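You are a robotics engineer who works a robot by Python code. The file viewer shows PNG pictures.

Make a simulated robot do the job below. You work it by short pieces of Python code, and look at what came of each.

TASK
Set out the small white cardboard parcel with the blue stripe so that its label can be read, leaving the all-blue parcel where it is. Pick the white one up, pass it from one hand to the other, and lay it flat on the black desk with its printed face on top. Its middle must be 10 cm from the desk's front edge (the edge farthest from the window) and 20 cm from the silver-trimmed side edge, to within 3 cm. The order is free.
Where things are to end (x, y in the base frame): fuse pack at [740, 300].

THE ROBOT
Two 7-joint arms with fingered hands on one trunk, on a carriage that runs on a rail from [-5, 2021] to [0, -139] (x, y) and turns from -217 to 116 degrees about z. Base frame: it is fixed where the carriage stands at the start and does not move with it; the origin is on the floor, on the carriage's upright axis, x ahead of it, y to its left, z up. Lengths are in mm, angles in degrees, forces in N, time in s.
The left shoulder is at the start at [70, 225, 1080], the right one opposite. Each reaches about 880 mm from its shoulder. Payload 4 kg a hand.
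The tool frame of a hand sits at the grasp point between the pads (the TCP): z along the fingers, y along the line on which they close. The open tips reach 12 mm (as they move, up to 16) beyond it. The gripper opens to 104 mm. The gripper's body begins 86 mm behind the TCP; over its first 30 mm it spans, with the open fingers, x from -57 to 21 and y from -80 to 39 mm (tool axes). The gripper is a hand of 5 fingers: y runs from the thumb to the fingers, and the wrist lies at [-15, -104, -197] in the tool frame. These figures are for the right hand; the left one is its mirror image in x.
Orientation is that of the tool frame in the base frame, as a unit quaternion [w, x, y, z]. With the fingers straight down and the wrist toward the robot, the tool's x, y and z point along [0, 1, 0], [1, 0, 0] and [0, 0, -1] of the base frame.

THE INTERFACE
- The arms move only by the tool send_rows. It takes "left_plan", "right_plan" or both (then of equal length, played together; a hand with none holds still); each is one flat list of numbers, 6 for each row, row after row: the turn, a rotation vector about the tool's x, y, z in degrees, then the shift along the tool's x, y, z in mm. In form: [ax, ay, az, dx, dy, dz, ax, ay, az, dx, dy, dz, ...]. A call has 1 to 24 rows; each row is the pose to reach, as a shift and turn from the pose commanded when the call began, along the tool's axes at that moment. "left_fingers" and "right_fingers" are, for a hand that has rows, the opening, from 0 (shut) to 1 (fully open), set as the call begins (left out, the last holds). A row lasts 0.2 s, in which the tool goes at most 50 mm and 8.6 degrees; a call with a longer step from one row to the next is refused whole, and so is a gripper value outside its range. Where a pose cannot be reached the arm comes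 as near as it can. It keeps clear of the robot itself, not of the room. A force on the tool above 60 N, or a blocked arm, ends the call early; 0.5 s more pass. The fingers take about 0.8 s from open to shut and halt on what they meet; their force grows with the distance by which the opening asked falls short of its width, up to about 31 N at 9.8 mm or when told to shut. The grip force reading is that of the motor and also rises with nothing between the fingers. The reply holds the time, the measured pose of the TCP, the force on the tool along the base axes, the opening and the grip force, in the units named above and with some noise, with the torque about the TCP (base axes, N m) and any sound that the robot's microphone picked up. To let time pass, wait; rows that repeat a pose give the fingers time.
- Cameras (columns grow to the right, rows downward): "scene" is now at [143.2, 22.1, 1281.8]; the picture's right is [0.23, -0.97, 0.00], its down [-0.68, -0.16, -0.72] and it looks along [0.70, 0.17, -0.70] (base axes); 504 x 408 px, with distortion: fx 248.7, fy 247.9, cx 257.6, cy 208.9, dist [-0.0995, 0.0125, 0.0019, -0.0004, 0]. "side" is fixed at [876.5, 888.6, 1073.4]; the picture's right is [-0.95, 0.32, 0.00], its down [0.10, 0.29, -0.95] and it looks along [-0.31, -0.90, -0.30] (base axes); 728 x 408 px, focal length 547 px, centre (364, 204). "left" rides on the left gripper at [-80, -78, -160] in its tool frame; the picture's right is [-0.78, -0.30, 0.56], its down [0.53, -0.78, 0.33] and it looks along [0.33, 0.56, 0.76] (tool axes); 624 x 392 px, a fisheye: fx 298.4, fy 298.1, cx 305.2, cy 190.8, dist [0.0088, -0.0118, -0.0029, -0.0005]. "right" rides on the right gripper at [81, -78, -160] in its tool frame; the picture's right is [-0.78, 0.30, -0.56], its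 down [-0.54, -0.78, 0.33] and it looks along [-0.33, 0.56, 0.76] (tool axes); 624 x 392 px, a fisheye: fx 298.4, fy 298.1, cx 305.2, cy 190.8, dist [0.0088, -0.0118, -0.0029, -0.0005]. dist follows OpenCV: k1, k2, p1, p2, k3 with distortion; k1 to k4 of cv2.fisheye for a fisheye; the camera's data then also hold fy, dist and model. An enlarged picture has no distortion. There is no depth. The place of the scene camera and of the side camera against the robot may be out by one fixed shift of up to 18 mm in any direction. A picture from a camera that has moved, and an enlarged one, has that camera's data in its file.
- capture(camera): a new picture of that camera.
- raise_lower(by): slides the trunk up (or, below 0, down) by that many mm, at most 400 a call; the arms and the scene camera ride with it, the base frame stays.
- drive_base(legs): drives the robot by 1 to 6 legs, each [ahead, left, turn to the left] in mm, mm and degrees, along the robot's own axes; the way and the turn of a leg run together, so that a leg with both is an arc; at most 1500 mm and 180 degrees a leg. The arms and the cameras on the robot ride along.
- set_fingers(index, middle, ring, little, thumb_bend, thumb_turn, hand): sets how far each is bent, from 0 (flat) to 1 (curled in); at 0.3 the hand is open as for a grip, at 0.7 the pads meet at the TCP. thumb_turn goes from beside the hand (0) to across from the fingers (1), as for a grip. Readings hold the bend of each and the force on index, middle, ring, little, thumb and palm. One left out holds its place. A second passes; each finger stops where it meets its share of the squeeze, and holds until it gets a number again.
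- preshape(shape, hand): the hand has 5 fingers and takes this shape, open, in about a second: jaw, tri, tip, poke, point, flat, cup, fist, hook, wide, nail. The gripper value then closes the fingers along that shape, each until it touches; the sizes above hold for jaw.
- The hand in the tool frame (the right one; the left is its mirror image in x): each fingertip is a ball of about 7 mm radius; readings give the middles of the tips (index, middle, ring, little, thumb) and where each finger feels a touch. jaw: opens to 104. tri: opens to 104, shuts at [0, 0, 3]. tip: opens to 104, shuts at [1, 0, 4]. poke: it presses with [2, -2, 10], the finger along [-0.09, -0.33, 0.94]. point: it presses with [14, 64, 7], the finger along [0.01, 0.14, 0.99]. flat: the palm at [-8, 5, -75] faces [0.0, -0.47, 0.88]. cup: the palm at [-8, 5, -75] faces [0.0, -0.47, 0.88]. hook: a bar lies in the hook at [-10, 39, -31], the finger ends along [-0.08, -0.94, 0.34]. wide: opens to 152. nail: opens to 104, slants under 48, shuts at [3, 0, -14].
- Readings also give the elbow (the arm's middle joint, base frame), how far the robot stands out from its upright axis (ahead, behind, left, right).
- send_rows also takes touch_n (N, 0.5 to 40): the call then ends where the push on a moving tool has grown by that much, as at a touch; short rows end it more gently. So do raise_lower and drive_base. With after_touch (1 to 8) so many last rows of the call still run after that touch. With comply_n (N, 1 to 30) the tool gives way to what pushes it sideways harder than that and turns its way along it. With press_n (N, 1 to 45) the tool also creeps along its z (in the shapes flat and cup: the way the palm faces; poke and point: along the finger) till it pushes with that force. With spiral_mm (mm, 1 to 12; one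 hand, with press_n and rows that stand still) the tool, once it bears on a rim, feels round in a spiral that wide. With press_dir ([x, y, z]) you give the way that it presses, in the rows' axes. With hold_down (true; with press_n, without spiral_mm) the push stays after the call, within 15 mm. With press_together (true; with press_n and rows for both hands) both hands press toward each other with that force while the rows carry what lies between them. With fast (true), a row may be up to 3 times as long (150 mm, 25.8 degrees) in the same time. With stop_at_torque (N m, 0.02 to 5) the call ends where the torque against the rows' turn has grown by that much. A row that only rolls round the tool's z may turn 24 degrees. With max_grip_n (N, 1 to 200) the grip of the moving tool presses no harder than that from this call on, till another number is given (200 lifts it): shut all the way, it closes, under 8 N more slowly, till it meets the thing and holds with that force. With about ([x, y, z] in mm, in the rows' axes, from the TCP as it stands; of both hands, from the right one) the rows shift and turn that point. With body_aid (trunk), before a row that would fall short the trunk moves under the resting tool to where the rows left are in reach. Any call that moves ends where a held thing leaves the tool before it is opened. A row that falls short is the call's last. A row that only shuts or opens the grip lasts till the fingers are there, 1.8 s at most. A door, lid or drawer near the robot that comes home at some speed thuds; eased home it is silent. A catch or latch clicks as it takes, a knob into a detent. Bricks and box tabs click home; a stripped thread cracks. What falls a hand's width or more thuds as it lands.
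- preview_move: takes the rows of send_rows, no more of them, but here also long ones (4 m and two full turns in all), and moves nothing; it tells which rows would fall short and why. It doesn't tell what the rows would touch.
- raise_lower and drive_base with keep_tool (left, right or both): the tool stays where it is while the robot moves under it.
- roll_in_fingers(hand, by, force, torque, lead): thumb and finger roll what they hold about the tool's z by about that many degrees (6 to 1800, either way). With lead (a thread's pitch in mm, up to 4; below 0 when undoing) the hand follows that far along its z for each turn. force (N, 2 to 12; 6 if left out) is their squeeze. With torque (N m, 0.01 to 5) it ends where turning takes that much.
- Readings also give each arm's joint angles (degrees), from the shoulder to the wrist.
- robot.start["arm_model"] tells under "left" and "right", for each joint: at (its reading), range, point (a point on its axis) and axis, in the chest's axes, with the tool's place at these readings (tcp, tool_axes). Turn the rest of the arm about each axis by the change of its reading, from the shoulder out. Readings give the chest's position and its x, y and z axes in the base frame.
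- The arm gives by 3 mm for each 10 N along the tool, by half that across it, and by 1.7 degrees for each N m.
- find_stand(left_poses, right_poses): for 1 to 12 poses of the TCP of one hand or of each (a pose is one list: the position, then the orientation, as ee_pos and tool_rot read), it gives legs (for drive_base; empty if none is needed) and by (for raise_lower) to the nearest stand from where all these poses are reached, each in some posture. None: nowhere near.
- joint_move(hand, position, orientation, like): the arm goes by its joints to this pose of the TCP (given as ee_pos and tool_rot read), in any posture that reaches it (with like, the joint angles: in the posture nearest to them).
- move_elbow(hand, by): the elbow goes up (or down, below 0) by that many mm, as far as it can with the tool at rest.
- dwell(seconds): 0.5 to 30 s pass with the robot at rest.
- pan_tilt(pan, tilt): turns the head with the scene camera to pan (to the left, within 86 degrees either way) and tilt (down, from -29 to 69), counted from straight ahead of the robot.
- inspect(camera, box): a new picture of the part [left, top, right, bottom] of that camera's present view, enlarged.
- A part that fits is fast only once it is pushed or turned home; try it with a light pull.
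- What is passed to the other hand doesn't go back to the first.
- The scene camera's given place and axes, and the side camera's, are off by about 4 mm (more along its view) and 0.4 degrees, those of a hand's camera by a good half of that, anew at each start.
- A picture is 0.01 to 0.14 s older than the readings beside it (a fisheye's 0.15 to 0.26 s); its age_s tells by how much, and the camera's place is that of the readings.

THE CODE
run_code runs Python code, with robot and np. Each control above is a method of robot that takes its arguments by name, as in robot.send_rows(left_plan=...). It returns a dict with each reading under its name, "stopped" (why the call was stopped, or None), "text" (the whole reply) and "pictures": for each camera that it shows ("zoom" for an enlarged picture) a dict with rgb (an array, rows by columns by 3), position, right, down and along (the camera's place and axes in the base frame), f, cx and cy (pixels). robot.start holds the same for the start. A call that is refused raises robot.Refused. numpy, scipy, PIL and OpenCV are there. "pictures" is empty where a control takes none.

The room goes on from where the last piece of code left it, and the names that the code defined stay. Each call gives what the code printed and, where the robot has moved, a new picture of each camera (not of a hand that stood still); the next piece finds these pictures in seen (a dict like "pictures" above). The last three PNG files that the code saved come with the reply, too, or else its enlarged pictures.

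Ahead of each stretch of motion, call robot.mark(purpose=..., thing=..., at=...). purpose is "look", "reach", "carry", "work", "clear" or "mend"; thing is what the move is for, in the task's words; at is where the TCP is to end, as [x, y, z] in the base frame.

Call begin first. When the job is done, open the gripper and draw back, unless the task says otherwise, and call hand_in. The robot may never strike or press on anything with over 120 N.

Request:
begin()

```text
The code runs in /workdir/runs/start0.
clock: 0.0
left_ee_pos: [578.7, 234.6, 962.1]
left_tool_rot: [0.0, 0.707, 0.707, 0.0]
left_contact_force: [1.3, 0.9, 0.3]
left_ft_torque: [0.02, -0.03, 0.02]
left_gripper_width: 103.6
left_gripper_force: 0.1
left_shape: jaw
left_bend: [0.3, 0.3, 0.3, 0.3, 0.3, 0.97]
left_finger forces: [0.0, 0.1, 0.1, 0.0, 0.0, 0.0]
left_fingertips: [[-5.8, 58.4, 2.8], [11.2, 59.0, 4.0], [28.2, 59.3, -0.2], [43.3, 56.6, -19.0], [0.2, -58.7, 2.3]]
left_joint angles: [57.6, 38.2, -30.1, 109.7, 44.6, -105.1, 37.0]
left_elbow: [307.8, 428.4, 950.2]
right_ee_pos: [541.6, -164.2, 975.5]
right_tool_rot: [0.0, 0.708, 0.707, -0.001]
right_contact_force: [-0.9, 1.1, -0.6]
right_ft_torque: [-0.02, -0.01, 0.01]
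right_gripper_width: 103.3
right_gripper_force: 0.1
right_shape: jaw
right_bend: [0.3, 0.3, 0.3, 0.3, 0.3, 0.97]
right_finger forces: [0.0, 0.0, 0.0, 0.0, 0.0, 0.1]
right_fingertips: [[6.5, 58.1, 2.3], [-11.5, 58.3, 4.1], [-28.8, 58.9, 0.4], [-42.9, 56.9, -18.3], [0.0, -58.7, 2.0]]
right_joint angles: [75.2, 42.1, -54.3, 116.5, -124.3, 101.6, -121.1]
right_elbow: [328.2, -440.0, 1024.7]
trunk travel left (down, up): [-575.0, 365.0]
robot x, y, heading: [4.4, 3.2, -0.1]
stands out: [655.0, 228.0, 2241.0, 517.0]
chest position: [-0.6, 0.0, 1080.2]
chest axes: [[1.0, 0.0, 0.0], [0.0, 1.0, 0.0], [0.0, 0.0, 1.0]]
head pan, tilt: [13.4, 44.2]
at 0 s; pictures: scene, right, left, side
```

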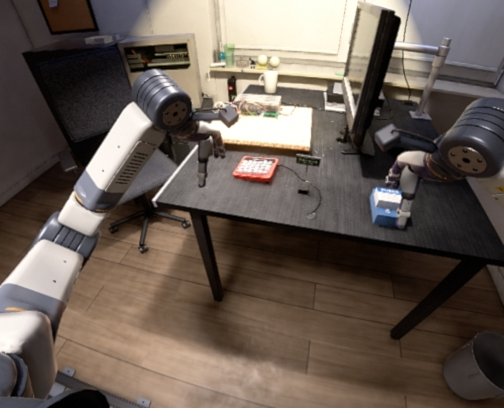

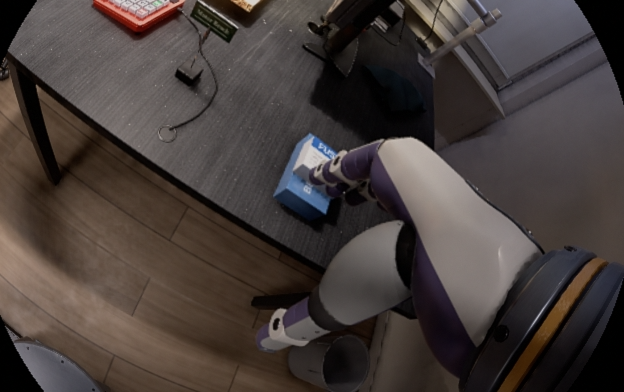

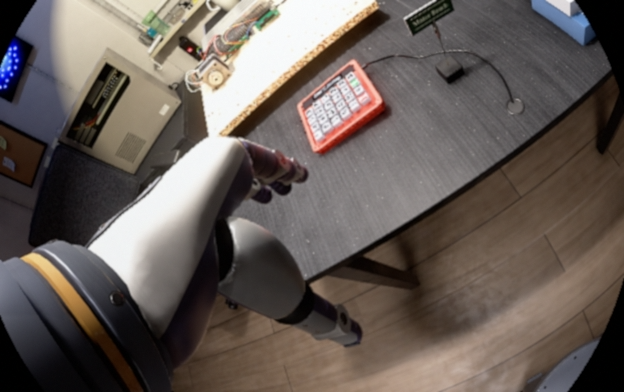

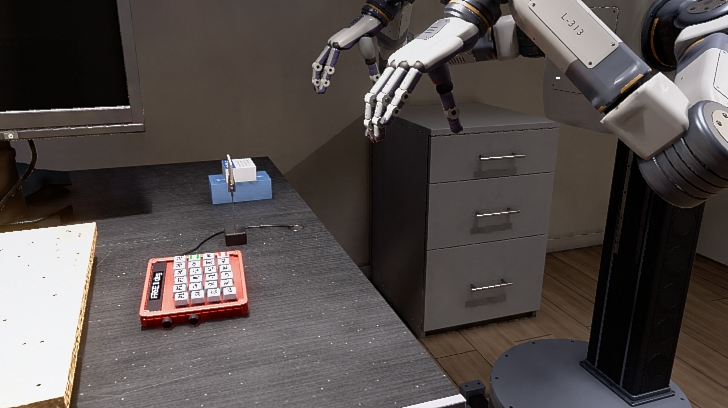

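```python
import numpy as np, json
from PIL import Image
print(robot.start.keys())
for k,v in robot.start['pictures'].items():
    print(k,{a:(b if a!='rgb' else b.shape) for a,b in v.items()})
print(json.dumps(robot.start['arm_model'],default=str))
r=robot.inspect(camera='scene',box=[350,170,430,240]); z1=r['pictures']['zoom']
Image.fromarray(z1['rgb']).save('a.png')
r=robot.inspect(camera='side',box=[190,140,290,220]); z2=r['pictures']['zoom']
Image.fromarray(z2['rgb']).save('b.png')
r=robot.inspect(camera='right',box=[255,120,365,230]); z3=r['pictures']['zoom']
Image.fromarray(z3['rgb']).save('c.png')
for z in (z1,z2,z3): print({a:(b if a!='rgb' else b.shape) for a,b in z.items()})
```

```text
dict_keys(['stopped', 'text', 'clock', 'left_ee_pos', 'left_tool_rot', 'left_contact_force', 'left_ft_torque', 'left_gripper_width', 'left_gripper_force', 'left_shape', 'left_bend', 'left_finger forces', 'left_fingertips', 'left_joint angles', 'left_elbow', 'right_ee_pos', 'right_tool_rot', 'right_contact_force', 'right_ft_torque', 'right_gripper_width', 'right_gripper_force', 'right_shape', 'right_bend', 'right_finger forces', 'right_fingertips', 'right_joint angles', 'right_elbow', 'trunk travel left (down, up)', 'robot x, y, heading', 'stands out', 'chest position', 'chest axes', 'head pan, tilt', 'pictures', 'arm_model'])
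scene {'position': array([ 143.2,   22.1, 1281.8]), 'right': array([ 0.2309, -0.973 ,  0.    ]), 'down': array([-0.6781, -0.1609, -0.7172]), 'along': array([ 0.6978,  0.1656, -0.6969]), 'f': 248.7, 'cx': 257.6, 'cy': 208.9, 'fy': 247.9, 'dist': array([-0.0995,  0.0125,  0.0019, -0.0004,  0.    ]), 'model': 'radial', 'age_s': 0.022, 'rgb': (408, 504, 3)}
right {'position': array([ 464.1,  -83.6, 1134.8]), 'right': array([ 0.2959, -0.7761,  0.5568]), 'down': array([-0.7761, -0.5352, -0.3336]), 'along': array([ 0.5569, -0.3333, -0.7607]), 'f': 298.4, 'cx': 305.2, 'cy': 190.8, 'fy': 298.1, 'dist': array([ 0.0088, -0.0118, -0.0029, -0.0005]), 'model': 'fisheye', 'age_s': 0.16, 'rgb': (392, 624, 3)}
left {'position': array([ 500.7,  154.7, 1121.7]), 'right': array([-0.2954, -0.7768, -0.556 ]), 'down': array([-0.7776,  0.5336, -0.3324]), 'along': array([ 0.555 ,  0.3342, -0.7618]), 'f': 298.4, 'cx': 305.2, 'cy': 190.8, 'fy': 298.1, 'dist': array([ 0.0088, -0.0118, -0.0029, -0.0005]), 'model': 'fisheye', 'age_s': 0.219, 'rgb': (392, 624, 3)}
side {'position': array([ 876.5,  888.6, 1073.4]), 'right': array([-0.9466,  0.3225,  0.    ]), 'down': array([ 0.0977,  0.2868, -0.953 ]), 'along': array([-0.3073, -0.9021, -0.3029]), 'f': 547.3, 'cx': 364.0, 'cy': 204.0, 'age_s': 0.048, 'rgb': (408, 728, 3)}
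{"left": {"at": [57.6, 38.19, -30.13, 109.73, 44.56, -105.13, 36.96], "range": [[-66.0, 170.0], [-23.0, 147.0], [-147.0, 147.0], [2.0, 144.0], [-164.0, 164.0], [-115.0, 115.0], [-172.0, 172.0]], "point": [[70.0, 155.0, 0.0], [70.0, 225.0, 0.0], [137.7, 288.1, -43.0], [310.1, 427.3, -131.9], [374.5, 376.9, -67.1], [474.3, 250.7, 79.4], [507.5, 250.6, 35.4]], "axis": [[0.0, -1.0, 0.0], [0.5358, 0.0, 0.8443], [-0.6636, -0.6182, 0.4211], [0.1826, -0.6798, -0.7103], [-0.4588, 0.5801, -0.6731], [-0.4801, -0.7992, -0.3615], [-0.602, 0.0005, 0.7985]], "slides": [false, false, false, false, false, false, false], "tcp": [578.8, 235.6, -117.9], "tool_axes": [[0.0, 1.0, -0.0006], [1.0, 0.0, 0.0003], [0.0003, -0.0006, -1.0]]}, "right": {"at": [75.19, 42.05, -54.35, 116.52, -124.35, 101.56, -121.14], "range": [[-66.0, 170.0], [-23.0, 147.0], [-147.0, 147.0], [2.0, 144.0], [-164.0, 164.0], [-115.0, 115.0], [-172.0, 172.0]], "point": [[70.0, -155.0, 0.0], [70.0, -225.0, 0.0], [143.2, -293.3, -19.4], [327.6, -440.7, -56.1], [375.5, -361.4, -8.1], [437.2, -178.8, 93.0], [470.3, -178.8, 49.0]], "axis": [[0.0, -1.0, 0.0], [-0.2557, 0.0, -0.9668], [0.7178, -0.6698, -0.1898], [-0.1697, -0.4328, 0.8854], [0.2836, 0.8389, 0.4645], [-0.6835, 0.5166, -0.5157], [0.6021, -0.0004, -0.7984]], "slides": [false, false, false, false, false, false, false], "tcp": [541.7, -163.9, -104.3], "tool_axes": [[-0.0002, 1.0, -0.0007], [1.0, 0.0002, 0.0004], [0.0004, -0.0007, -1.0]]}}
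{'position': array([ 143.2,   22.1, 1281.8]), 'right': array([ 0.2309, -0.973 ,  0.    ]), 'down': array([-0.6781, -0.1609, -0.7172]), 'along': array([ 0.6978,  0.1656, -0.6969]), 'f': 1370.2, 'cx': -508.6, 'cy': 228.4, 'age_s': 0.022, 'rgb': (408, 504, 3)}
{'position': array([ 876.5,  888.6, 1073.4]), 'right': array([-0.9466,  0.3225,  0.    ]), 'down': array([ 0.0977,  0.2868, -0.953 ]), 'along': array([-0.3073, -0.9021, -0.3029]), 'f': 2791.3, 'cx': 996.4, 'cy': 326.4, 'age_s': 0.048, 'rgb': (408, 728, 3)}
{'position': array([ 464.1,  -83.6, 1134.8]), 'right': array([ 0.2959, -0.7761,  0.5568]), 'down': array([-0.7761, -0.5352, -0.3336]), 'along': array([ 0.5569, -0.3333, -0.7607]), 'f': 1643.1, 'cx': 283.9, 'cy': 403.2, 'age_s': 0.16, 'rgb': (624, 624, 3)}
at 0 s; pictures: a.png, b.png, c.png
```

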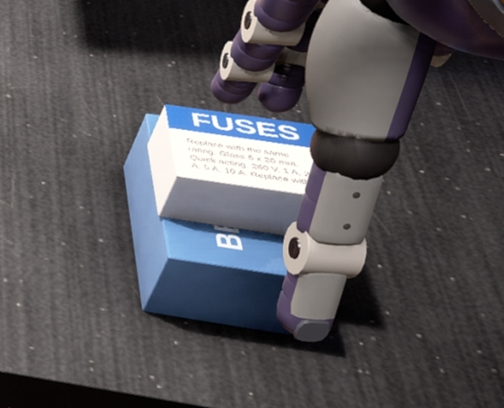

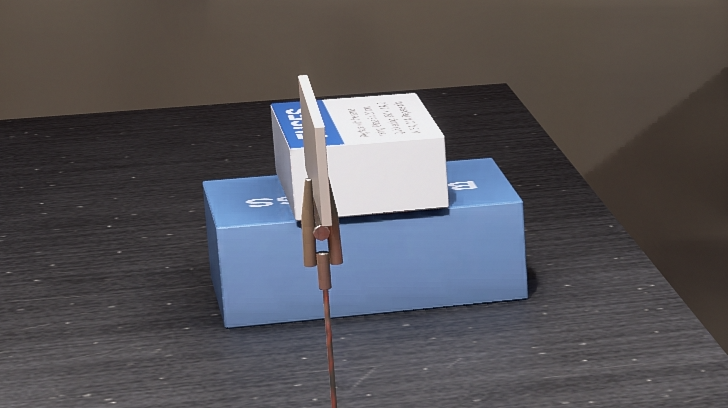

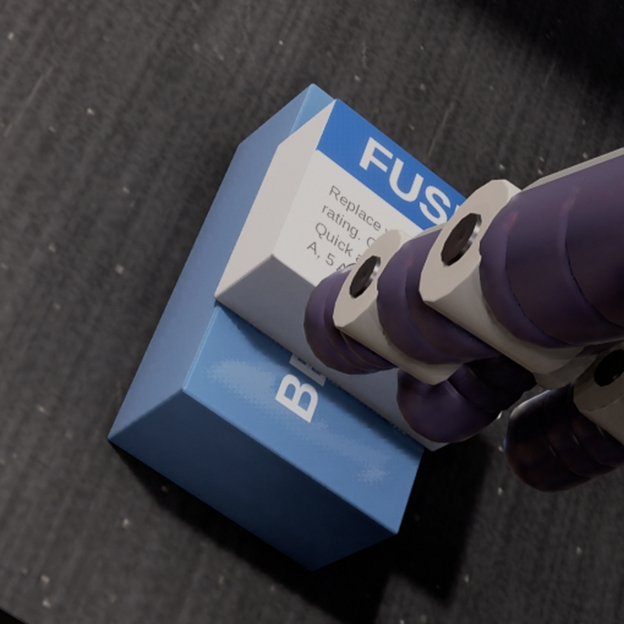

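```python
import cv2
def ray(c,u,v):
    f=c['f']; fy=c.get('fy',f)
    if 'dist' in c:
        K=np.array([[f,0,c['cx']],[0,fy,c['cy']],[0,0,1.]])
        p=np.array([[[u,v]]],float)
        if c['model']=='fisheye': q=cv2.fisheye.undistortPoints(p,K,np.array(c['dist'],float))[0,0]
        else: q=cv2.undistortPointsIter(p,K,np.array(c['dist'],float),None,None,(3,100,1e-9))[0,0]
    else: q=[(u-c['cx'])/f,(v-c['cy'])/fy]
    d=q[0]*np.array(c['right'])+q[1]*np.array(c['down'])+np.array(c['along'])
    return np.array(c['position'],float),d/np.linalg.norm(d)
def tri(*rs):
    A=np.zeros((3,3));b=np.zeros(3)
    for o,d in rs:
        M=np.eye(3)-np.outer(d,d);A+=M;b+=M@o
    p=np.linalg.solve(A,b)
    return p.round(1),[round(float(np.linalg.norm(np.cross(p-o,d))),1) for o,d in rs]
def onz(c,u,v,z):
    o,d=ray(c,u,v); return (o+d*(z-o[2])/d[2]).round(1)
def proj(c,P):
    P=np.atleast_2d(np.array(P,float))-c['position']
    X=np.stack([P@c['right'],P@c['down'],P@c['along']],1)
    f=c['f']; fy=c.get('fy',f)
    K=np.array([[f,0,c['cx']],[0,fy,c['cy']],[0,0,1.]])
    if 'dist' in c:
        if c['model']=='fisheye': return cv2.fisheye.projectPoints(X[None],np.zeros(3),np.zeros(3),K,np.array(c['dist'],float))[0][0]
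        return cv2.projectPoints(X,np.zeros(3),np.zeros(3),K,np.array(c['dist'],float))[0][:,0]
    return np.stack([X[:,0]/X[:,2]*f+c['cx'],X[:,1]/X[:,2]*fy+c['cy']],1)
print('white top far(+x) left(+y)',tri(ray(z1,164,105),ray(z2,291,147),ray(z3,337,99)))
print('white top near left',tri(ray(z1,176,178),ray(z2,444,138),ray(z3,273,254)))
print('white bot near left',tri(ray(z1,159,216),ray(z2,448,207),ray(z3,215,299)))
print('blue top near left',tri(ray(z1,165,247),ray(z2,522,202),ray(z3,184,389)))
print('blue bot near left',tri(ray(z1,142,310),ray(z2,527,298),ray(z3,108,438)))
print('blue top far left',tri(ray(z1,146,114),ray(z2,216,227),ray(z3,313,83)))
print('blue top near right',tri(ray(z2,492,158),ray(z3,398,533)))
S=robot.start['pictures']
Image.fromarray(S['scene']['rgb']).resize((1512,1224),Image.LANCZOS).save('a.png')
Image.fromarray(S['side']['rgb']).resize((1456,816),Image.LANCZOS).save('b.png')
Image.fromarray(S['left']['rgb']).resize((1248,784),Image.LANCZOS).save('c.png')
```

```text
white top far(+x) left(+y) (array([ 796.6, -203. ,  811. ]), [3.5, 1.4, 4.6])
white top near left (array([ 737.3, -203.4,  809.4]), [3.7, 1.1, 4.4])
white bot near left (array([ 737.1, -203.9,  781. ]), [3.0, 1.0, 3.5])
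blue top near left (array([ 707.8, -204.3,  781.7]), [4.5, 2.1, 4.7])
blue bot near left (array([ 706.8, -205.6,  739. ]), [2.9, 0.4, 3.0])
blue top far left (array([ 827.3, -205.7,  780.7]), [3.1, 1.4, 4.2])
blue top near right (array([ 707. , -286.3,  779.7]), [1.7, 1.7])
at 0 s; pictures: a.png, b.png, c.png
```

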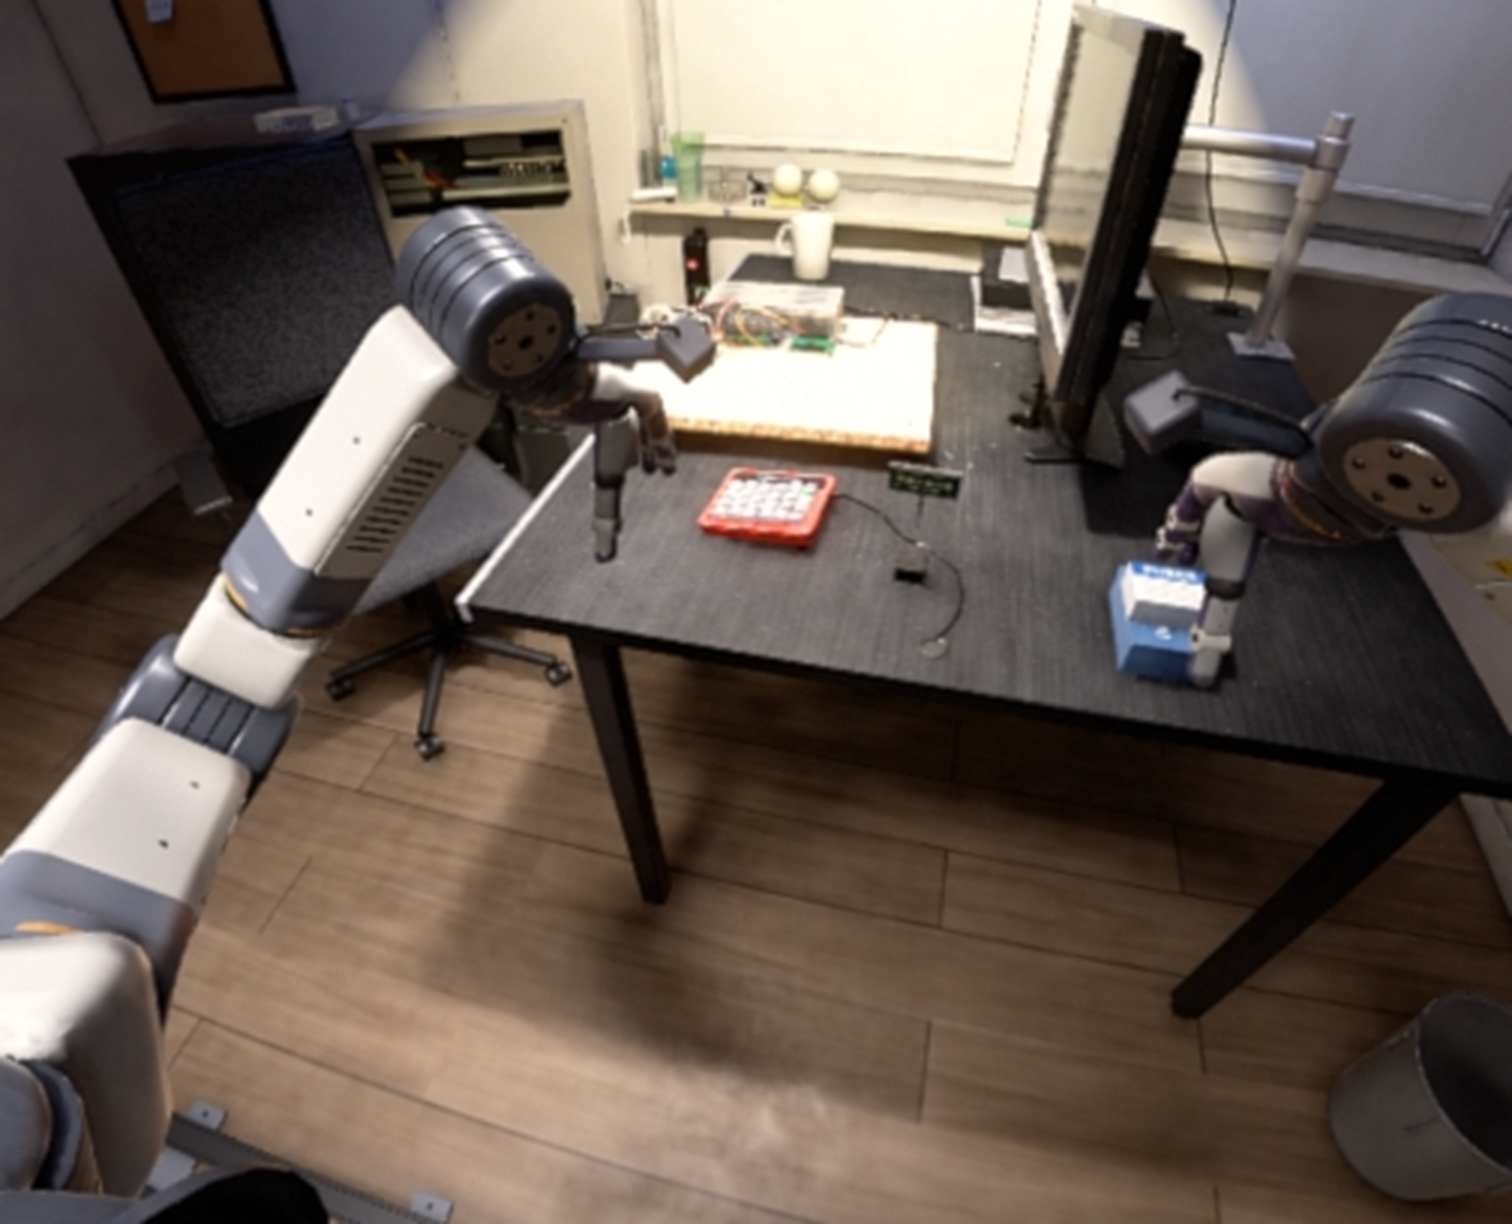

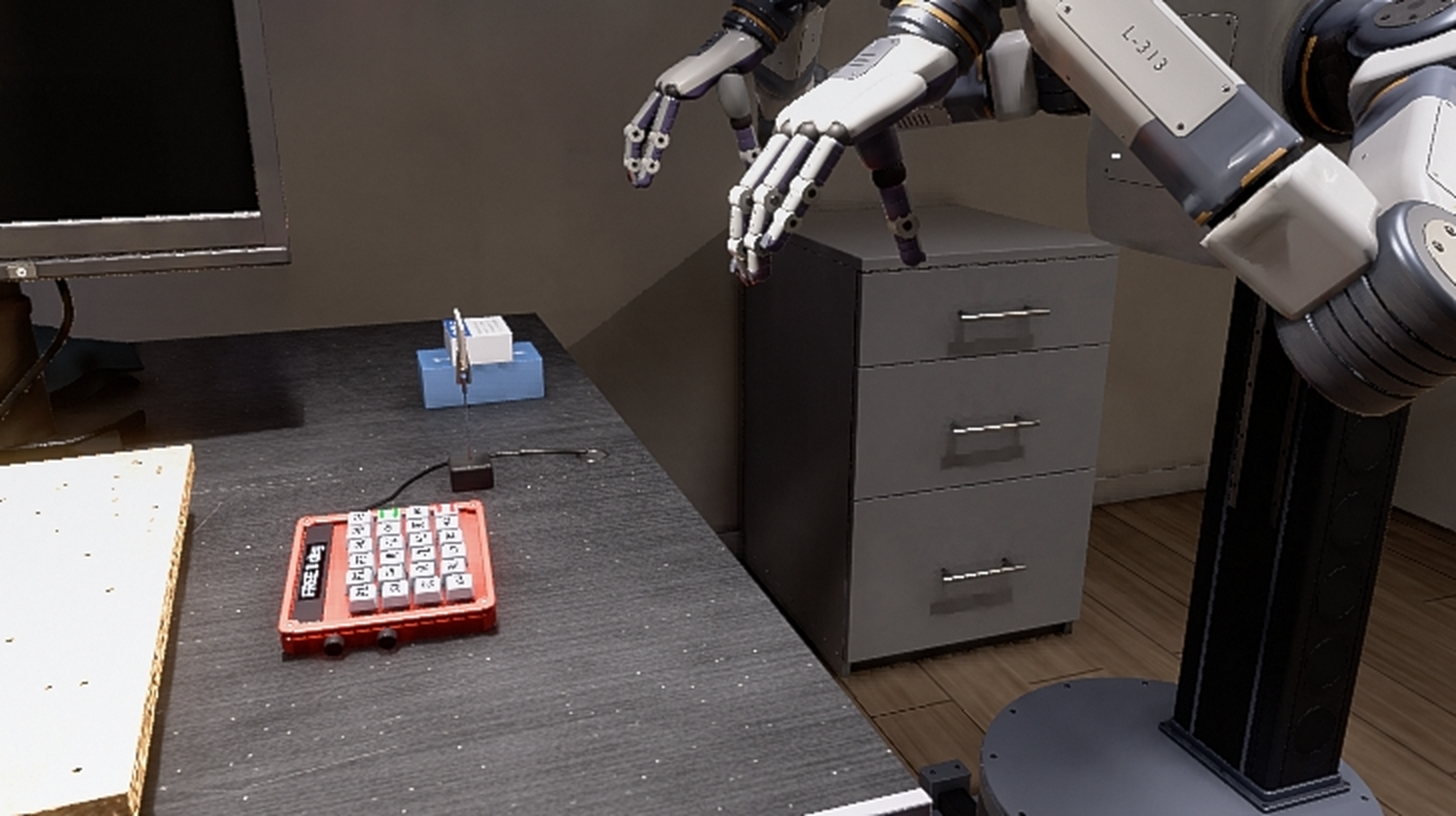

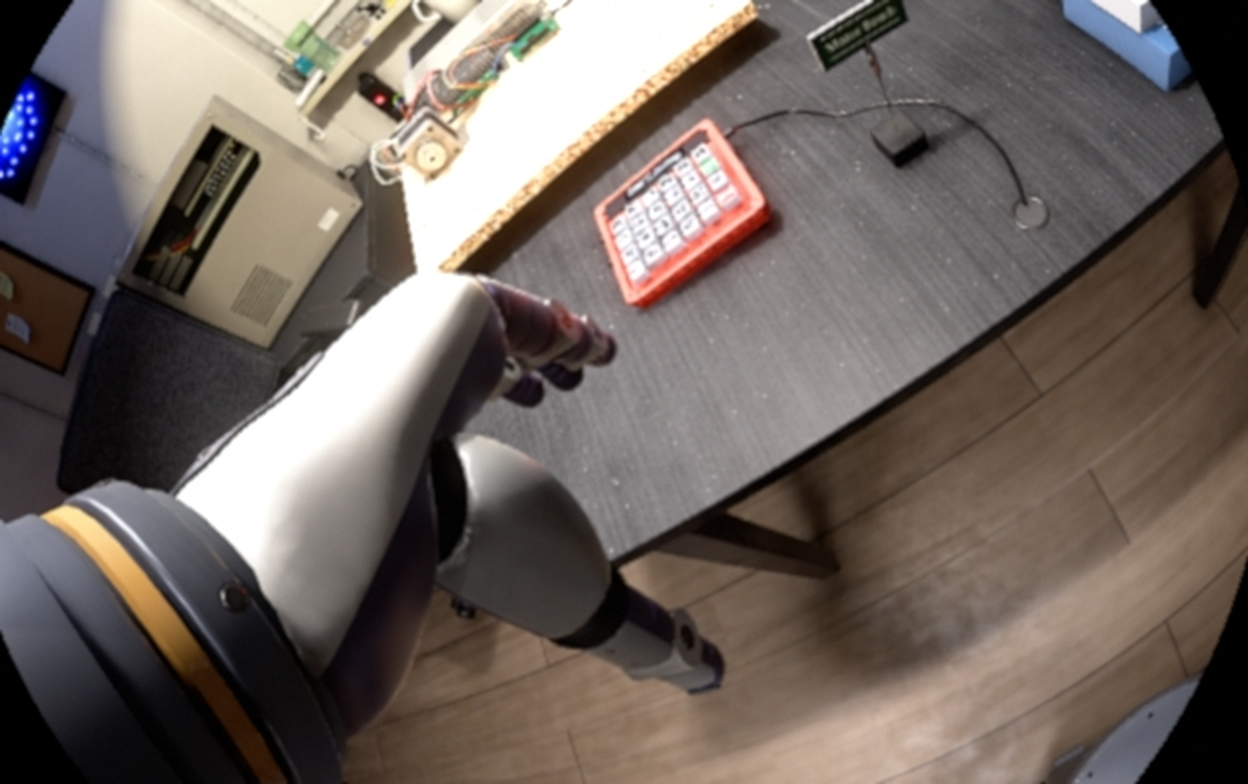

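```python
sc=S['scene'];sd=S['side'];L=S['left'];R=S['right']
zd=739
print('white top far right',onz(z2,271,103,810),'near right',onz(z2,415,94,810),'near left',onz(z2,444,138,810),'far left',onz(z2,291,147,810))
print('white bottom near right from R', onz(z3,433,450,781),'near left',onz(z3,215,299,781))
print('desk corner', onz(sc,460/3,601/3,zd), onz(sd,932/2,799/2,zd), onz(sc,590/3,440/3,zd))
print('front edge scene',[onz(sc,u/3,v/3,zd) for u,v in [(600,623),(1000,702),(1400,766)]])
print('front edge side',[onz(sd,u/2,v/2,zd) for u,v in [(537,314),(720,540),(915,785)]])
print('front edge left',[onz(L,u/2,v/2,zd) for u,v in [(612,557),(900,388),(1200,160)]])
print('keypad',[onz(L,u/2,v/2,zd) for u,v in [(640,308),(772,220)]],[onz(sd,u/2,v/2,zd) for u,v in [(283,657),(497,630)]],[onz(sc,u/3,v/3,zd) for u,v in [(700,536),(812,549)]])
print('sign top', tri(ray(sc,890/3,463/3),ray(sd,462/2,322/2),ray(L,808/2,38/2)))
print('sign base', tri(ray(sc,910/3,565/3),ray(sd,470/2,470/2),ray(L,900/2,135/2)))
for c in (sc,sd,L): print(proj(c,[740,300,739]))
z4=robot.inspect(camera='scene',box=[140,130,300,240])['pictures']['zoom'];Image.fromarray(z4['rgb']).save('a.png')
z5=robot.inspect(camera='side',box=[120,220,500,408])['pictures']['zoom'];Image.fromarray(z5['rgb']).save('b.png')
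z6=robot.inspect(camera='left',box=[520,0,620,60])['pictures']['zoom'];Image.fromarray(z6['rgb']).save('c.png')
```

```text
white top far right [ 796.2 -284.   810. ] near right [ 737.2 -281.6  810. ] near left [ 736.8 -199.2  810. ] far left [ 795.4 -203.6  810. ]
white bottom near right from R [ 740.2 -289.6  781. ] near left [ 739.4 -207.3  781. ]
desk corner [647.2 496.2 739. ] [643.2 504.2 739. ] [1001.4  495.   739. ]
front edge scene [array([650.2, 329.8, 739. ]), array([636.3, -83.8, 739. ]), array([ 641.2, -464.1,  739. ])]
front edge side [array([ 648.8, -598.4,  739. ]), array([645.5, 192.4, 739. ]), array([645.8, 492.2, 739. ])]
front edge left [array([641.9, 373.3, 739. ]), array([641.9, 129.9, 739. ]), array([ 641.7, -184.7,  739. ])]
keypad [array([826.4, 271.9, 739. ]), array([821.8, 136.7, 739. ])] [array([940.7, 265.7, 739. ]), array([817.4, 274. , 739. ])] [array([818.8, 272. , 739. ]), array([824.9, 136.7, 739. ])]
sign top (array([804.6,  53.9, 883.2]), [4.3, 1.3, 3.6])
sign base (array([805.5,  16.7, 752.6]), [4.8, 2.6, 6.3])
[[218.49630915 191.24606524]]
[[314.79698567 314.83530042]]
[[323.60715465 202.54306067]]
at 0 s; pictures: a.png, b.png, c.png
```

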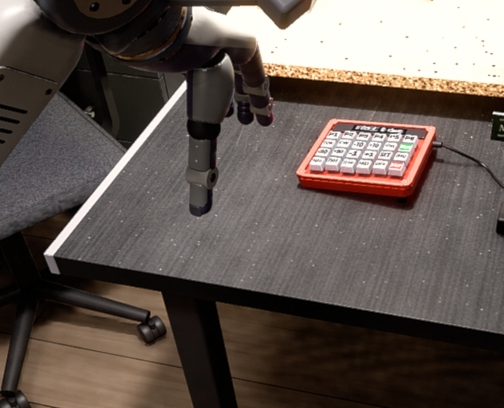

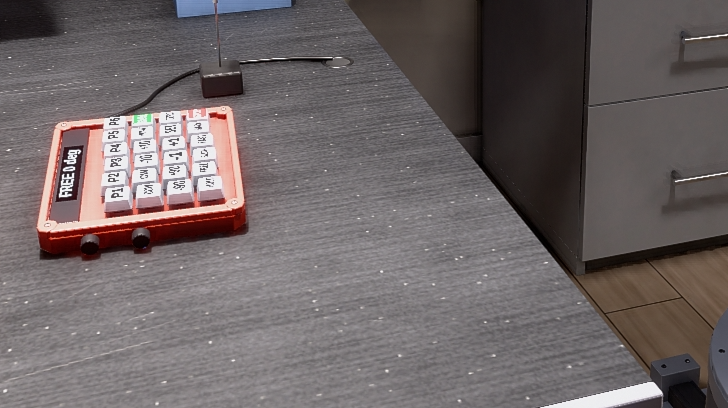

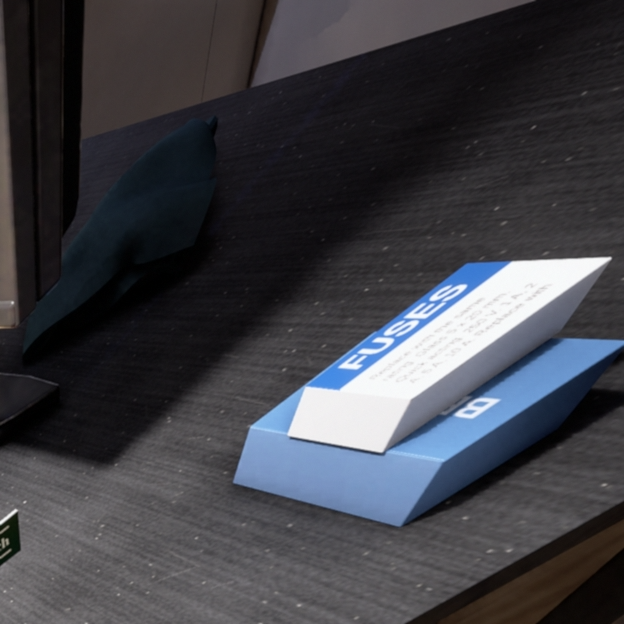

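```python
print('TFL',tri(ray(z3,337,99),ray(z6,306,387)),tri(ray(z1,164,105),ray(z2,291,147),ray(z3,337,99),ray(z6,306,387)))
print('TNL',tri(ray(z3,273,254),ray(z6,411,399)),tri(ray(z1,176,178),ray(z2,444,138),ray(z3,273,254),ray(z6,411,399)))
print('BNL',tri(ray(z3,215,299),ray(z6,384,453)),tri(ray(z1,159,216),ray(z2,448,207),ray(z3,215,299),ray(z6,384,453)))
print('TNR',tri(ray(z2,415,94),ray(z6,611,257)),onz(z6,611,257,810))
print('TFR',tri(ray(z2,271,103),ray(z6,467,263)),onz(z6,467,263,810))
print('BNR',tri(ray(z3,433,450),ray(z6,560,330)))
print('blue bot near left',tri(ray(z3,108,438),ray(z6,403,526)))
print('blue top near left',tri(ray(z3,184,389),ray(z6,444,461)))
for z in (808,810,812): print(z,[onz(z6,u,v,z) for u,v in [(306,387),(411,399),(611,257),(467,263)]])
```

```text
TFL (array([ 785.2, -201. ,  825.4]), [1.1, 1.1]) (array([ 794.5, -204.8,  813.2]), [5.8, 3.5, 3.5, 7.1])
TNL (array([ 726.9, -201.3,  825.2]), [0.7, 0.7]) (array([ 735. , -205.2,  812.1]), [6.3, 3.6, 3.1, 7.7])
BNL (array([ 725.7, -201.4,  797.1]), [1.0, 1.0]) (array([ 734.7, -205.7,  783.4]), [5.7, 3.6, 2.3, 7.7])
TNR (array([ 736.7, -300.7,  808.3]), [3.1, 3.1]) [ 739.  -302.5  810. ]
TFR (array([ 796.8, -298.8,  809.3]), [3.0, 3.0]) [ 800.2 -302.1  810. ]
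BNR (array([ 726.9, -279.8,  797.6]), [0.3, 0.3])
blue bot near left (array([ 694.9, -202.5,  758. ]), [0.7, 0.7])
blue top near left (array([ 696.9, -203.9,  796. ]), [0.6, 0.6])
808 [array([ 800.4, -220.9,  808. ]), array([ 739. , -221.2,  808. ]), array([ 740.5, -305.4,  808. ]), array([ 802.1, -305.1,  808. ])]
810 [array([ 798.5, -218.5,  810. ]), array([ 737.5, -218.8,  810. ]), array([ 739. , -302.5,  810. ]), array([ 800.2, -302.1,  810. ])]
812 [array([ 796.5, -216.1,  812. ]), array([ 736. , -216.4,  812. ]), array([ 737.4, -299.6,  812. ]), array([ 798.2, -299.2,  812. ])]
at 0 s; pictures: none, as the robot has not moved
```

```python
from scipy.spatial.transform import Rotation as Rot
from PIL import ImageDraw
def Rq(q): return Rot.from_quat([q[1],q[2],q[3],q[0]])
def tips(st,h): return np.array(st[h+'_ee_pos'])+Rq(st[h+'_tool_rot']).apply(np.array(st[h+'_fingertips']))
def over(c,pts,rad=7):
    im=Image.fromarray(c['rgb']);d=ImageDraw.Draw(im)
    for P in pts:
        u,v=proj(c,P)[0]; r=rad*c['f']/((np.array(P)-c['position'])@c['along'])
        d.ellipse([u-r,v-r,u+r,v+r],outline=(0,255,0))
    return im
st=robot.start
T=np.vstack([tips(st,'left'),tips(st,'right')]);print(T.round(1))
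za=robot.inspect(camera='side',box=[300,40,480,150])['pictures']['zoom'];over(za,T).resize((1456,816),Image.LANCZOS).save('a.png')
zb=robot.inspect(camera='scene',box=[180,135,245,195])['pictures']['zoom'];over(zb,T).resize((1008,816),Image.LANCZOS).save('b.png')
zc=robot.inspect(camera='scene',box=[360,165,435,235])['pictures']['zoom'];over(zc,T).resize((1008,816),Image.LANCZOS).save('c.png')
```

```text
[[ 637.1  228.8  959.3]
 [ 637.7  245.8  958.1]
 [ 638.   262.8  962.3]
 [ 635.3  277.9  981.1]
 [ 520.   234.8  959.8]
 [ 599.7 -157.8  973.1]
 [ 599.9 -175.8  971.3]
 [ 600.5 -193.1  975.1]
 [ 598.5 -207.2  993.8]
 [ 482.9 -164.1  973.6]]
at 0 s; pictures: a.png, b.png, c.png
```

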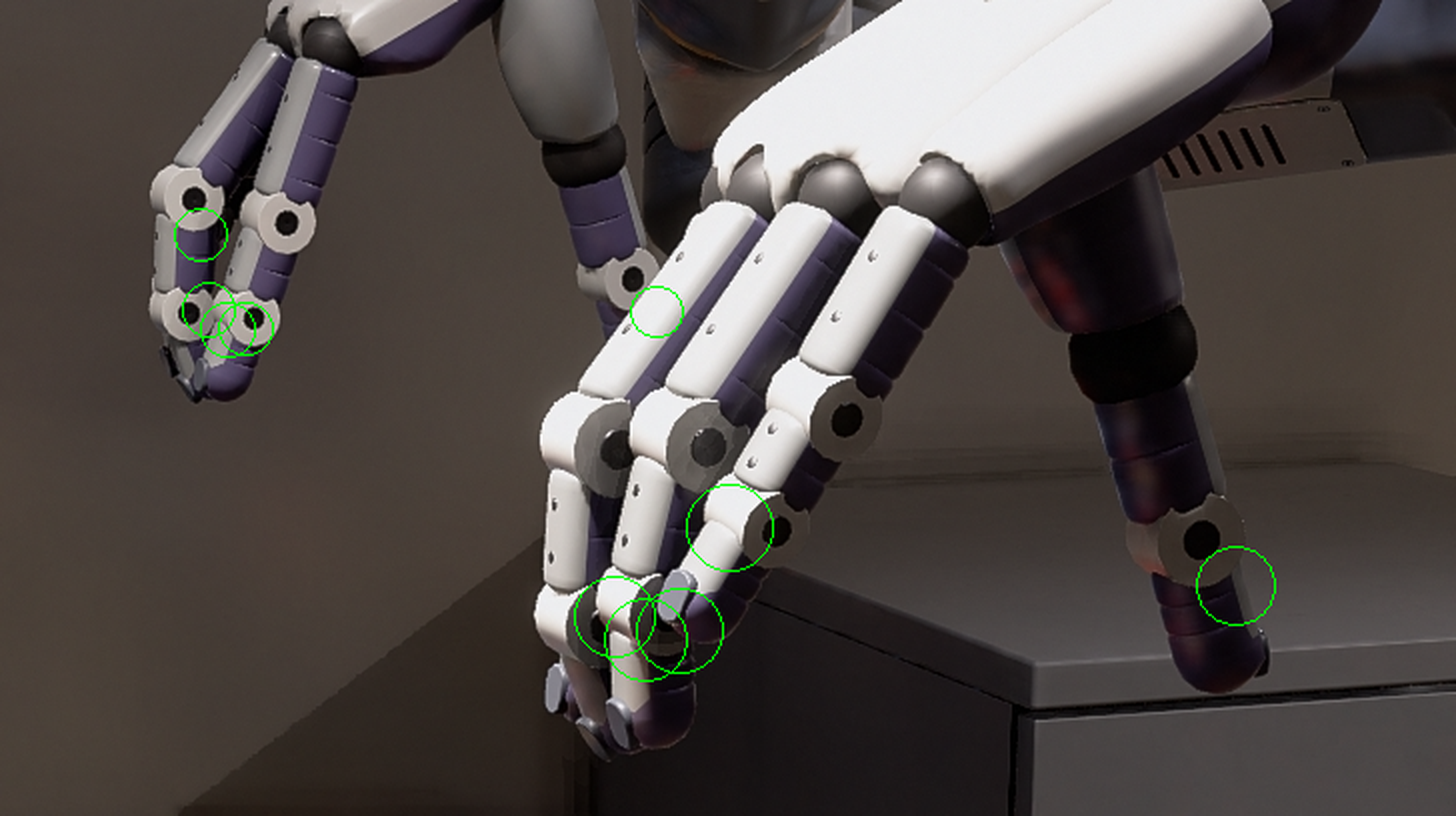

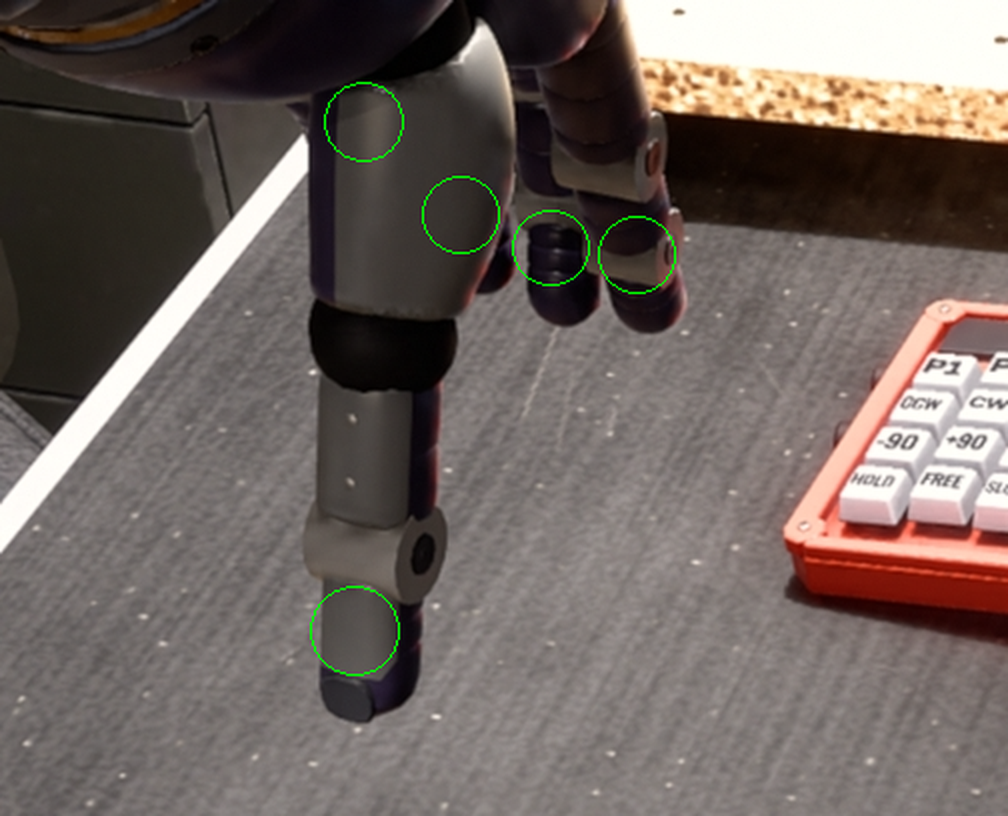

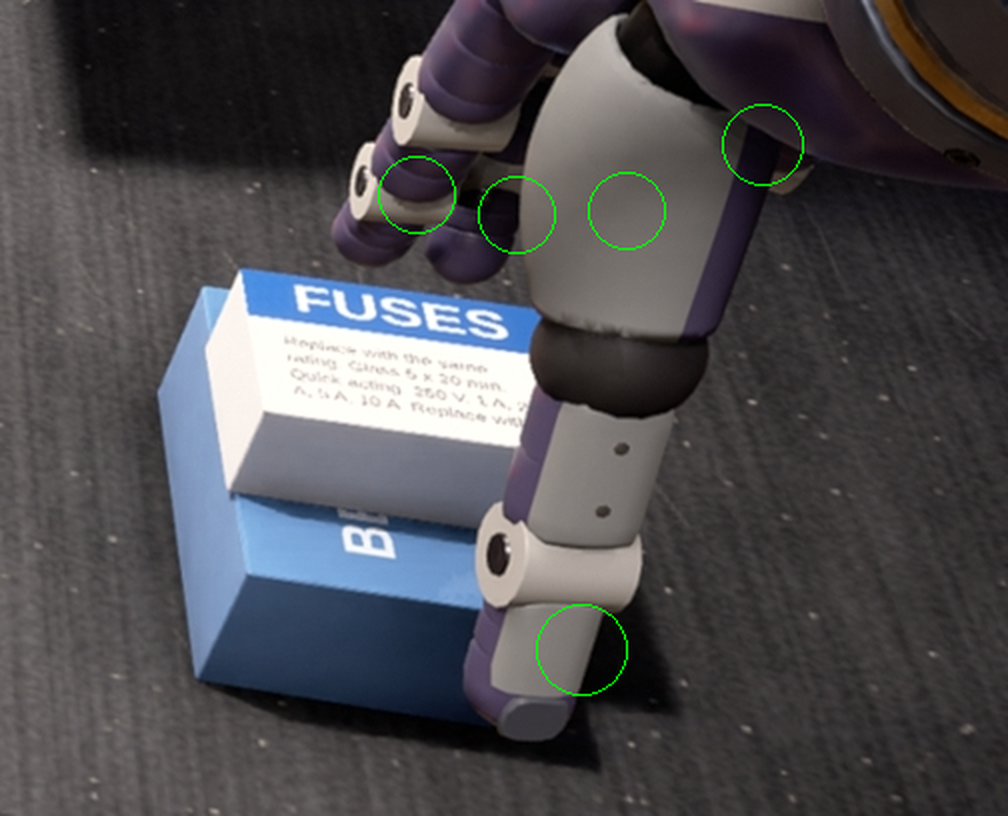

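```python
from scipy.optimize import least_squares
def adj(c,dp,dr):
    c=dict(c);Rr=Rot.from_rotvec(np.radians(dr))
    c['position']=np.array(c['position'])+dp
    for k in('right','down','along'): c[k]=Rr.apply(np.array(c[k]))
    return c
known=[('side',za,1215/2,648/2,T[4]),('side',za,700/2,603/2,T[3]),('side',za,660/2,710/2,T[2]),('side',za,227/2,377/2,T[5]),
('scene',zb,372/2,672/2,T[4]),('scene',zb,647/2,294/2,T[0]),('scene',zb,563/2,290/2,T[1]),
('scene',zc,520/2,692/2,T[9]),('scene',zc,370/2,228/2,T[5]),('scene',zc,467/2,245/2,T[6])]
# white box corners (sx,sy,sz)
wobs=[('scene',z1,164,105,(1,1,1)),('side',z2,291,147,(1,1,1)),('right',z3,337,99,(1,1,1)),('left',z6,306,387,(1,1,1)),
('scene',z1,176,178,(-1,1,1)),('side',z2,444,138,(-1,1,1)),('right',z3,273,254,(-1,1,1)),('left',z6,411,399,(-1,1,1)),
('scene',z1,159,216,(-1,1,-1)),('side',z2,448,207,(-1,1,-1)),('right',z3,215,299,(-1,1,-1)),('left',z6,384,453,(-1,1,-1)),
('side',z2,415,94,(-1,-1,1)),('left',z6,611,257,(-1,-1,1)),('side',z2,271,103,(1,-1,1)),('left',z6,467,263,(1,-1,1)),
('right',z3,433,450,(-1,-1,-1)),('left',z6,289,436,(1,1,-1))]
free=[[('scene',z1,165,247),('side',z2,522,202),('right',z3,184,389),('left',z6,444,461)],
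[('scene',z1,142,310),('side',z2,527,298),('right',z3,108,438),('left',z6,403,526)],
[('scene',z1,146,114),('side',z2,216,227),('right',z3,313,83),('left',z6,249,426)],
[('scene',z1,124,166),('side',z2,225,327),('right',z3,240,143),('left',z6,233,483)],
[('scene',z4,44,254),('side',z5,661,386)]]
names=['scene','side','right','left']
def cams(x):
    out={}
    for i,n in enumerate(names):
        dp=x[3+6*i:6+6*i]+(x[:3] if i<2 else 0); out[n]=(dp,x[6+6*i:9+6*i])
    return out
def res(x):
    C=cams(x);r=[]
    def e(n,c,u,v,P,s):
        c=adj(c,*C[n]);o,d=ray(c,u,v);r.extend(np.cross(P-o,d)/s)
    for n,c,u,v,P in known:e(n,c,u,v,P,1.2)
    b=x[27:34]
    for n,c,u,v,s in wobs:e(n,c,u,v,b[:3]+Rot.from_euler('z',b[6],degrees=True).apply(np.array(s)*b[3:6]/2),0.6)
    for i,ob in enumerate(free):
        for n,c,u,v in ob:e(n,c,u,v,x[34+3*i:37+3*i],0.7)
    r.extend(x[:3]/10)
    for i in range(4):
        k=1 if i<2 else .55
        r.extend(x[3+6*i:6+6*i]/(3*k));r.extend(x[6+6*i:9+6*i]/(0.3*k))
    return np.array(r)
x0=np.r_[np.zeros(27),760,-245,805,60,80,30,0, 700,-204,790,700,-204,750,820,-204,790,820,-204,750,640,500,750]
sol=least_squares(res,x0);x=sol.x
np.set_printoptions(suppress=True,precision=2)
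print(sol.cost,cams(x));print('box',x[27:34]);print(x[34:].reshape(-1,3))
CAL=cams(x)
print('sd',np.sqrt(np.diag(np.linalg.inv(sol.jac.T@sol.jac)))[27:34])
```

```text
37.00133760492727 {'scene': (array([-6.4 , -4.68, 14.41]), array([0.08, 0.09, 0.22])), 'side': (array([-5.94, -5.95,  9.94]), array([-0.05,  0.16, -0.04])), 'right': (array([ 1.29,  0.19, -1.21]), array([ 0.  ,  0.04, -0.03])), 'left': (array([ 1.69,  0.57, -0.29]), array([ 0.15, -0.14,  0.01]))}
box [ 759.43 -241.49  808.12   58.86   79.15   29.01    0.63]
[[ 700.26 -202.92  794.62]
 [ 699.43 -204.33  752.59]
 [ 819.23 -204.26  792.86]
 [ 818.82 -204.17  752.24]
 [ 637.1   497.85  753.31]]
sd [1.11 1.2  1.14 0.39 0.6  0.39 0.24]
at 0 s; pictures: none, as the robot has not moved
```

```python
R0=Rot.from_matrix(np.array([[0,1,0],[1,0,0],[0,0,-1.]]).T)
def Rx(a):return Rot.from_euler('x',a,degrees=True)
def Ry(a):return Rot.from_euler('y',a,degrees=True)
def Rz(a):return Rot.from_euler('z',a,degrees=True)
def q_of(R):
    q=R.as_quat();return [q[3],q[0],q[1],q[2]]
def pose(st,h): return np.array(st[h+'_ee_pos'],float),Rq(st[h+'_tool_rot'])
def rows(cur,poses):
    p0,Ra=cur;out=[]
    for p,Rb in poses:
        out+=list(np.degrees((Ra.inv()*Rb).as_rotvec()))+list(Ra.inv().apply(np.array(p,float)-p0))
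    return [round(float(v),3) for v in out]
print((Rx(35)*R0).apply([0,0,1]))
RR=Rx(35)*R0; RL=Rx(-35)*R0
cr=pose(st,'right');cl=pose(st,'left')
H=np.array([600,0,950.])
pr=[([759,-302,875],RR),([759,-262,818],RR),([759,-262,880],RR),(H+[0,-20,0],RR),(H+[0,-20,0],RR),(H+[0,-100,80],RR),(H+[0,-150,80],RR)]
pl=[cl,cl,cl,(H+[0,70,70],RL),(H+[0,20,0],RL),(H+[0,20,0],RL),([740,320,777],RL)]
r=robot.preview_move(right_plan=rows(cr,pr),left_plan=rows(cl,pl));print(r['text'])
```

```text
[ 0.    0.57 -0.82]
every row is in reach
left fingertips at the last pose, as now bent (base frame): [[798.0, 314.0, 778.0], [799.0, 328.0, 767.0], [800.0, 344.0, 761.0], [797.0, 367.0, 768.0], [681.0, 320.0, 775.0]]
right fingertips at the last pose, as now bent (base frame): [[658.0, -143.0, 1031.0], [659.0, -156.0, 1021.0], [659.0, -173.0, 1014.0], [657.0, -196.0, 1021.0], [541.0, -149.0, 1029.0]]
at 0 s; pictures: scene, side
```

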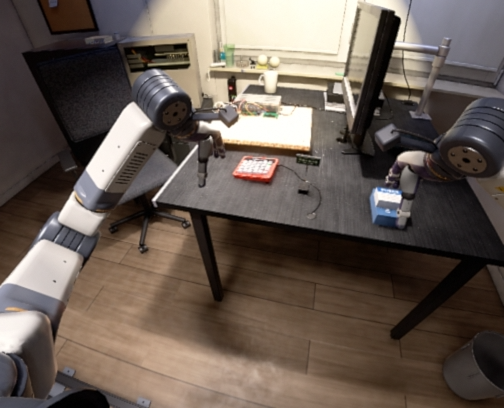

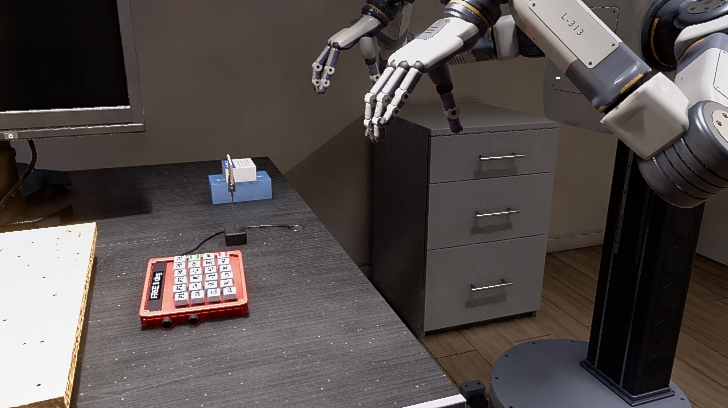

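```python
for a,b,g in [(35,35,17),(30,30,20),(40,25,20),(35,25,20),(25,25,20),(20,20,20),(10,10,20)]:
    Ra=Rx(a)*R0;Rb=Rx(-b)*R0
    pr=[(H+[0,-g,0],Ra)]*2
    pl=[(H+[0,70,70],Rb),(H+[0,g,0],Rb)]
    r=robot.preview_move(right_plan=rows(cr,pr),left_plan=rows(cl,pl));print(a,b,g,[l for l in r['text'].split('\n') if 'fingertips' not in l])
```

```text
35 35 17 ['every row is in reach']
30 30 20 ['every row is in reach']
40 25 20 ['every row is in reach']
35 25 20 ['every row is in reach']
25 25 20 ['every row is in reach']
20 20 20 ['every row is in reach']
10 10 20 ['every row is in reach']
at 0 s; pictures: scene, side
```

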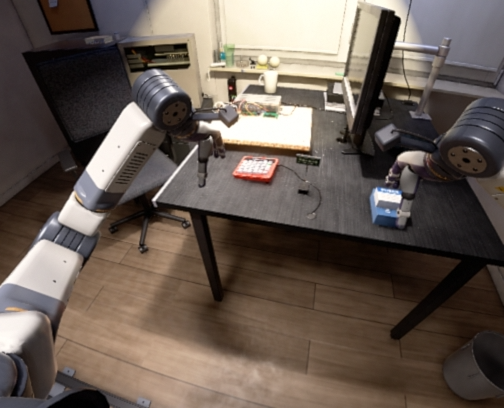

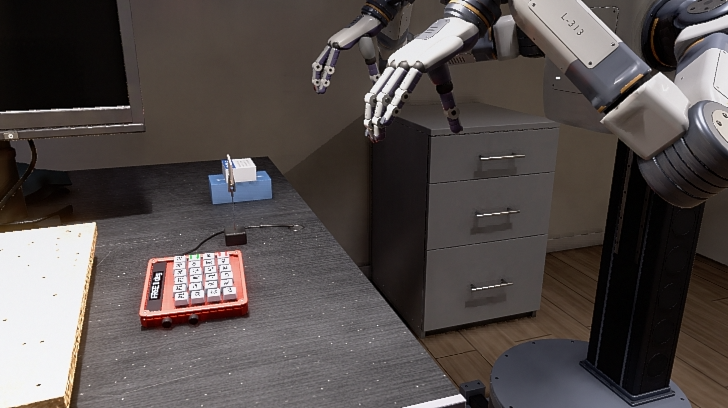

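```python
def cal(c,n): return adj(c,*CAL[n])
def wire(c,p,Rm,pts,edges,im=None,col=(0,255,0),s=1):
    if im is None: im=Image.fromarray(c['rgb']).resize((c['rgb'].shape[1]*s,c['rgb'].shape[0]*s),Image.LANCZOS)
    d=ImageDraw.Draw(im);uv=proj(c,p+Rm.apply(pts))*s
    for i,j in edges:d.line([tuple(uv[i]),tuple(uv[j])],fill=col)
    return im
CUBE=np.array([[i,j,k] for i in(-1,1) for j in(-1,1) for k in(-1,1)],float)
ED=[(i,j) for i in range(8) for j in range(i) if np.abs(CUBE[i]-CUBE[j]).sum()==2]
for h,box,fn in(('right',[360,90,504,200],'a.png'),('left',[125,60,255,170],'b.png')):
    z=cal(robot.inspect(camera='scene',box=box)['pictures']['zoom'],'scene');c=S[h]
    Rc=Rot.from_matrix(np.array([c['right'],c['down'],c['along']]).T)
    wire(z,np.array(c['position']),Rc,CUBE*[15,15,12]+[0,0,-12],ED,s=2).save(fn)
```

```text
at 0 s; pictures: a.png, b.png
```

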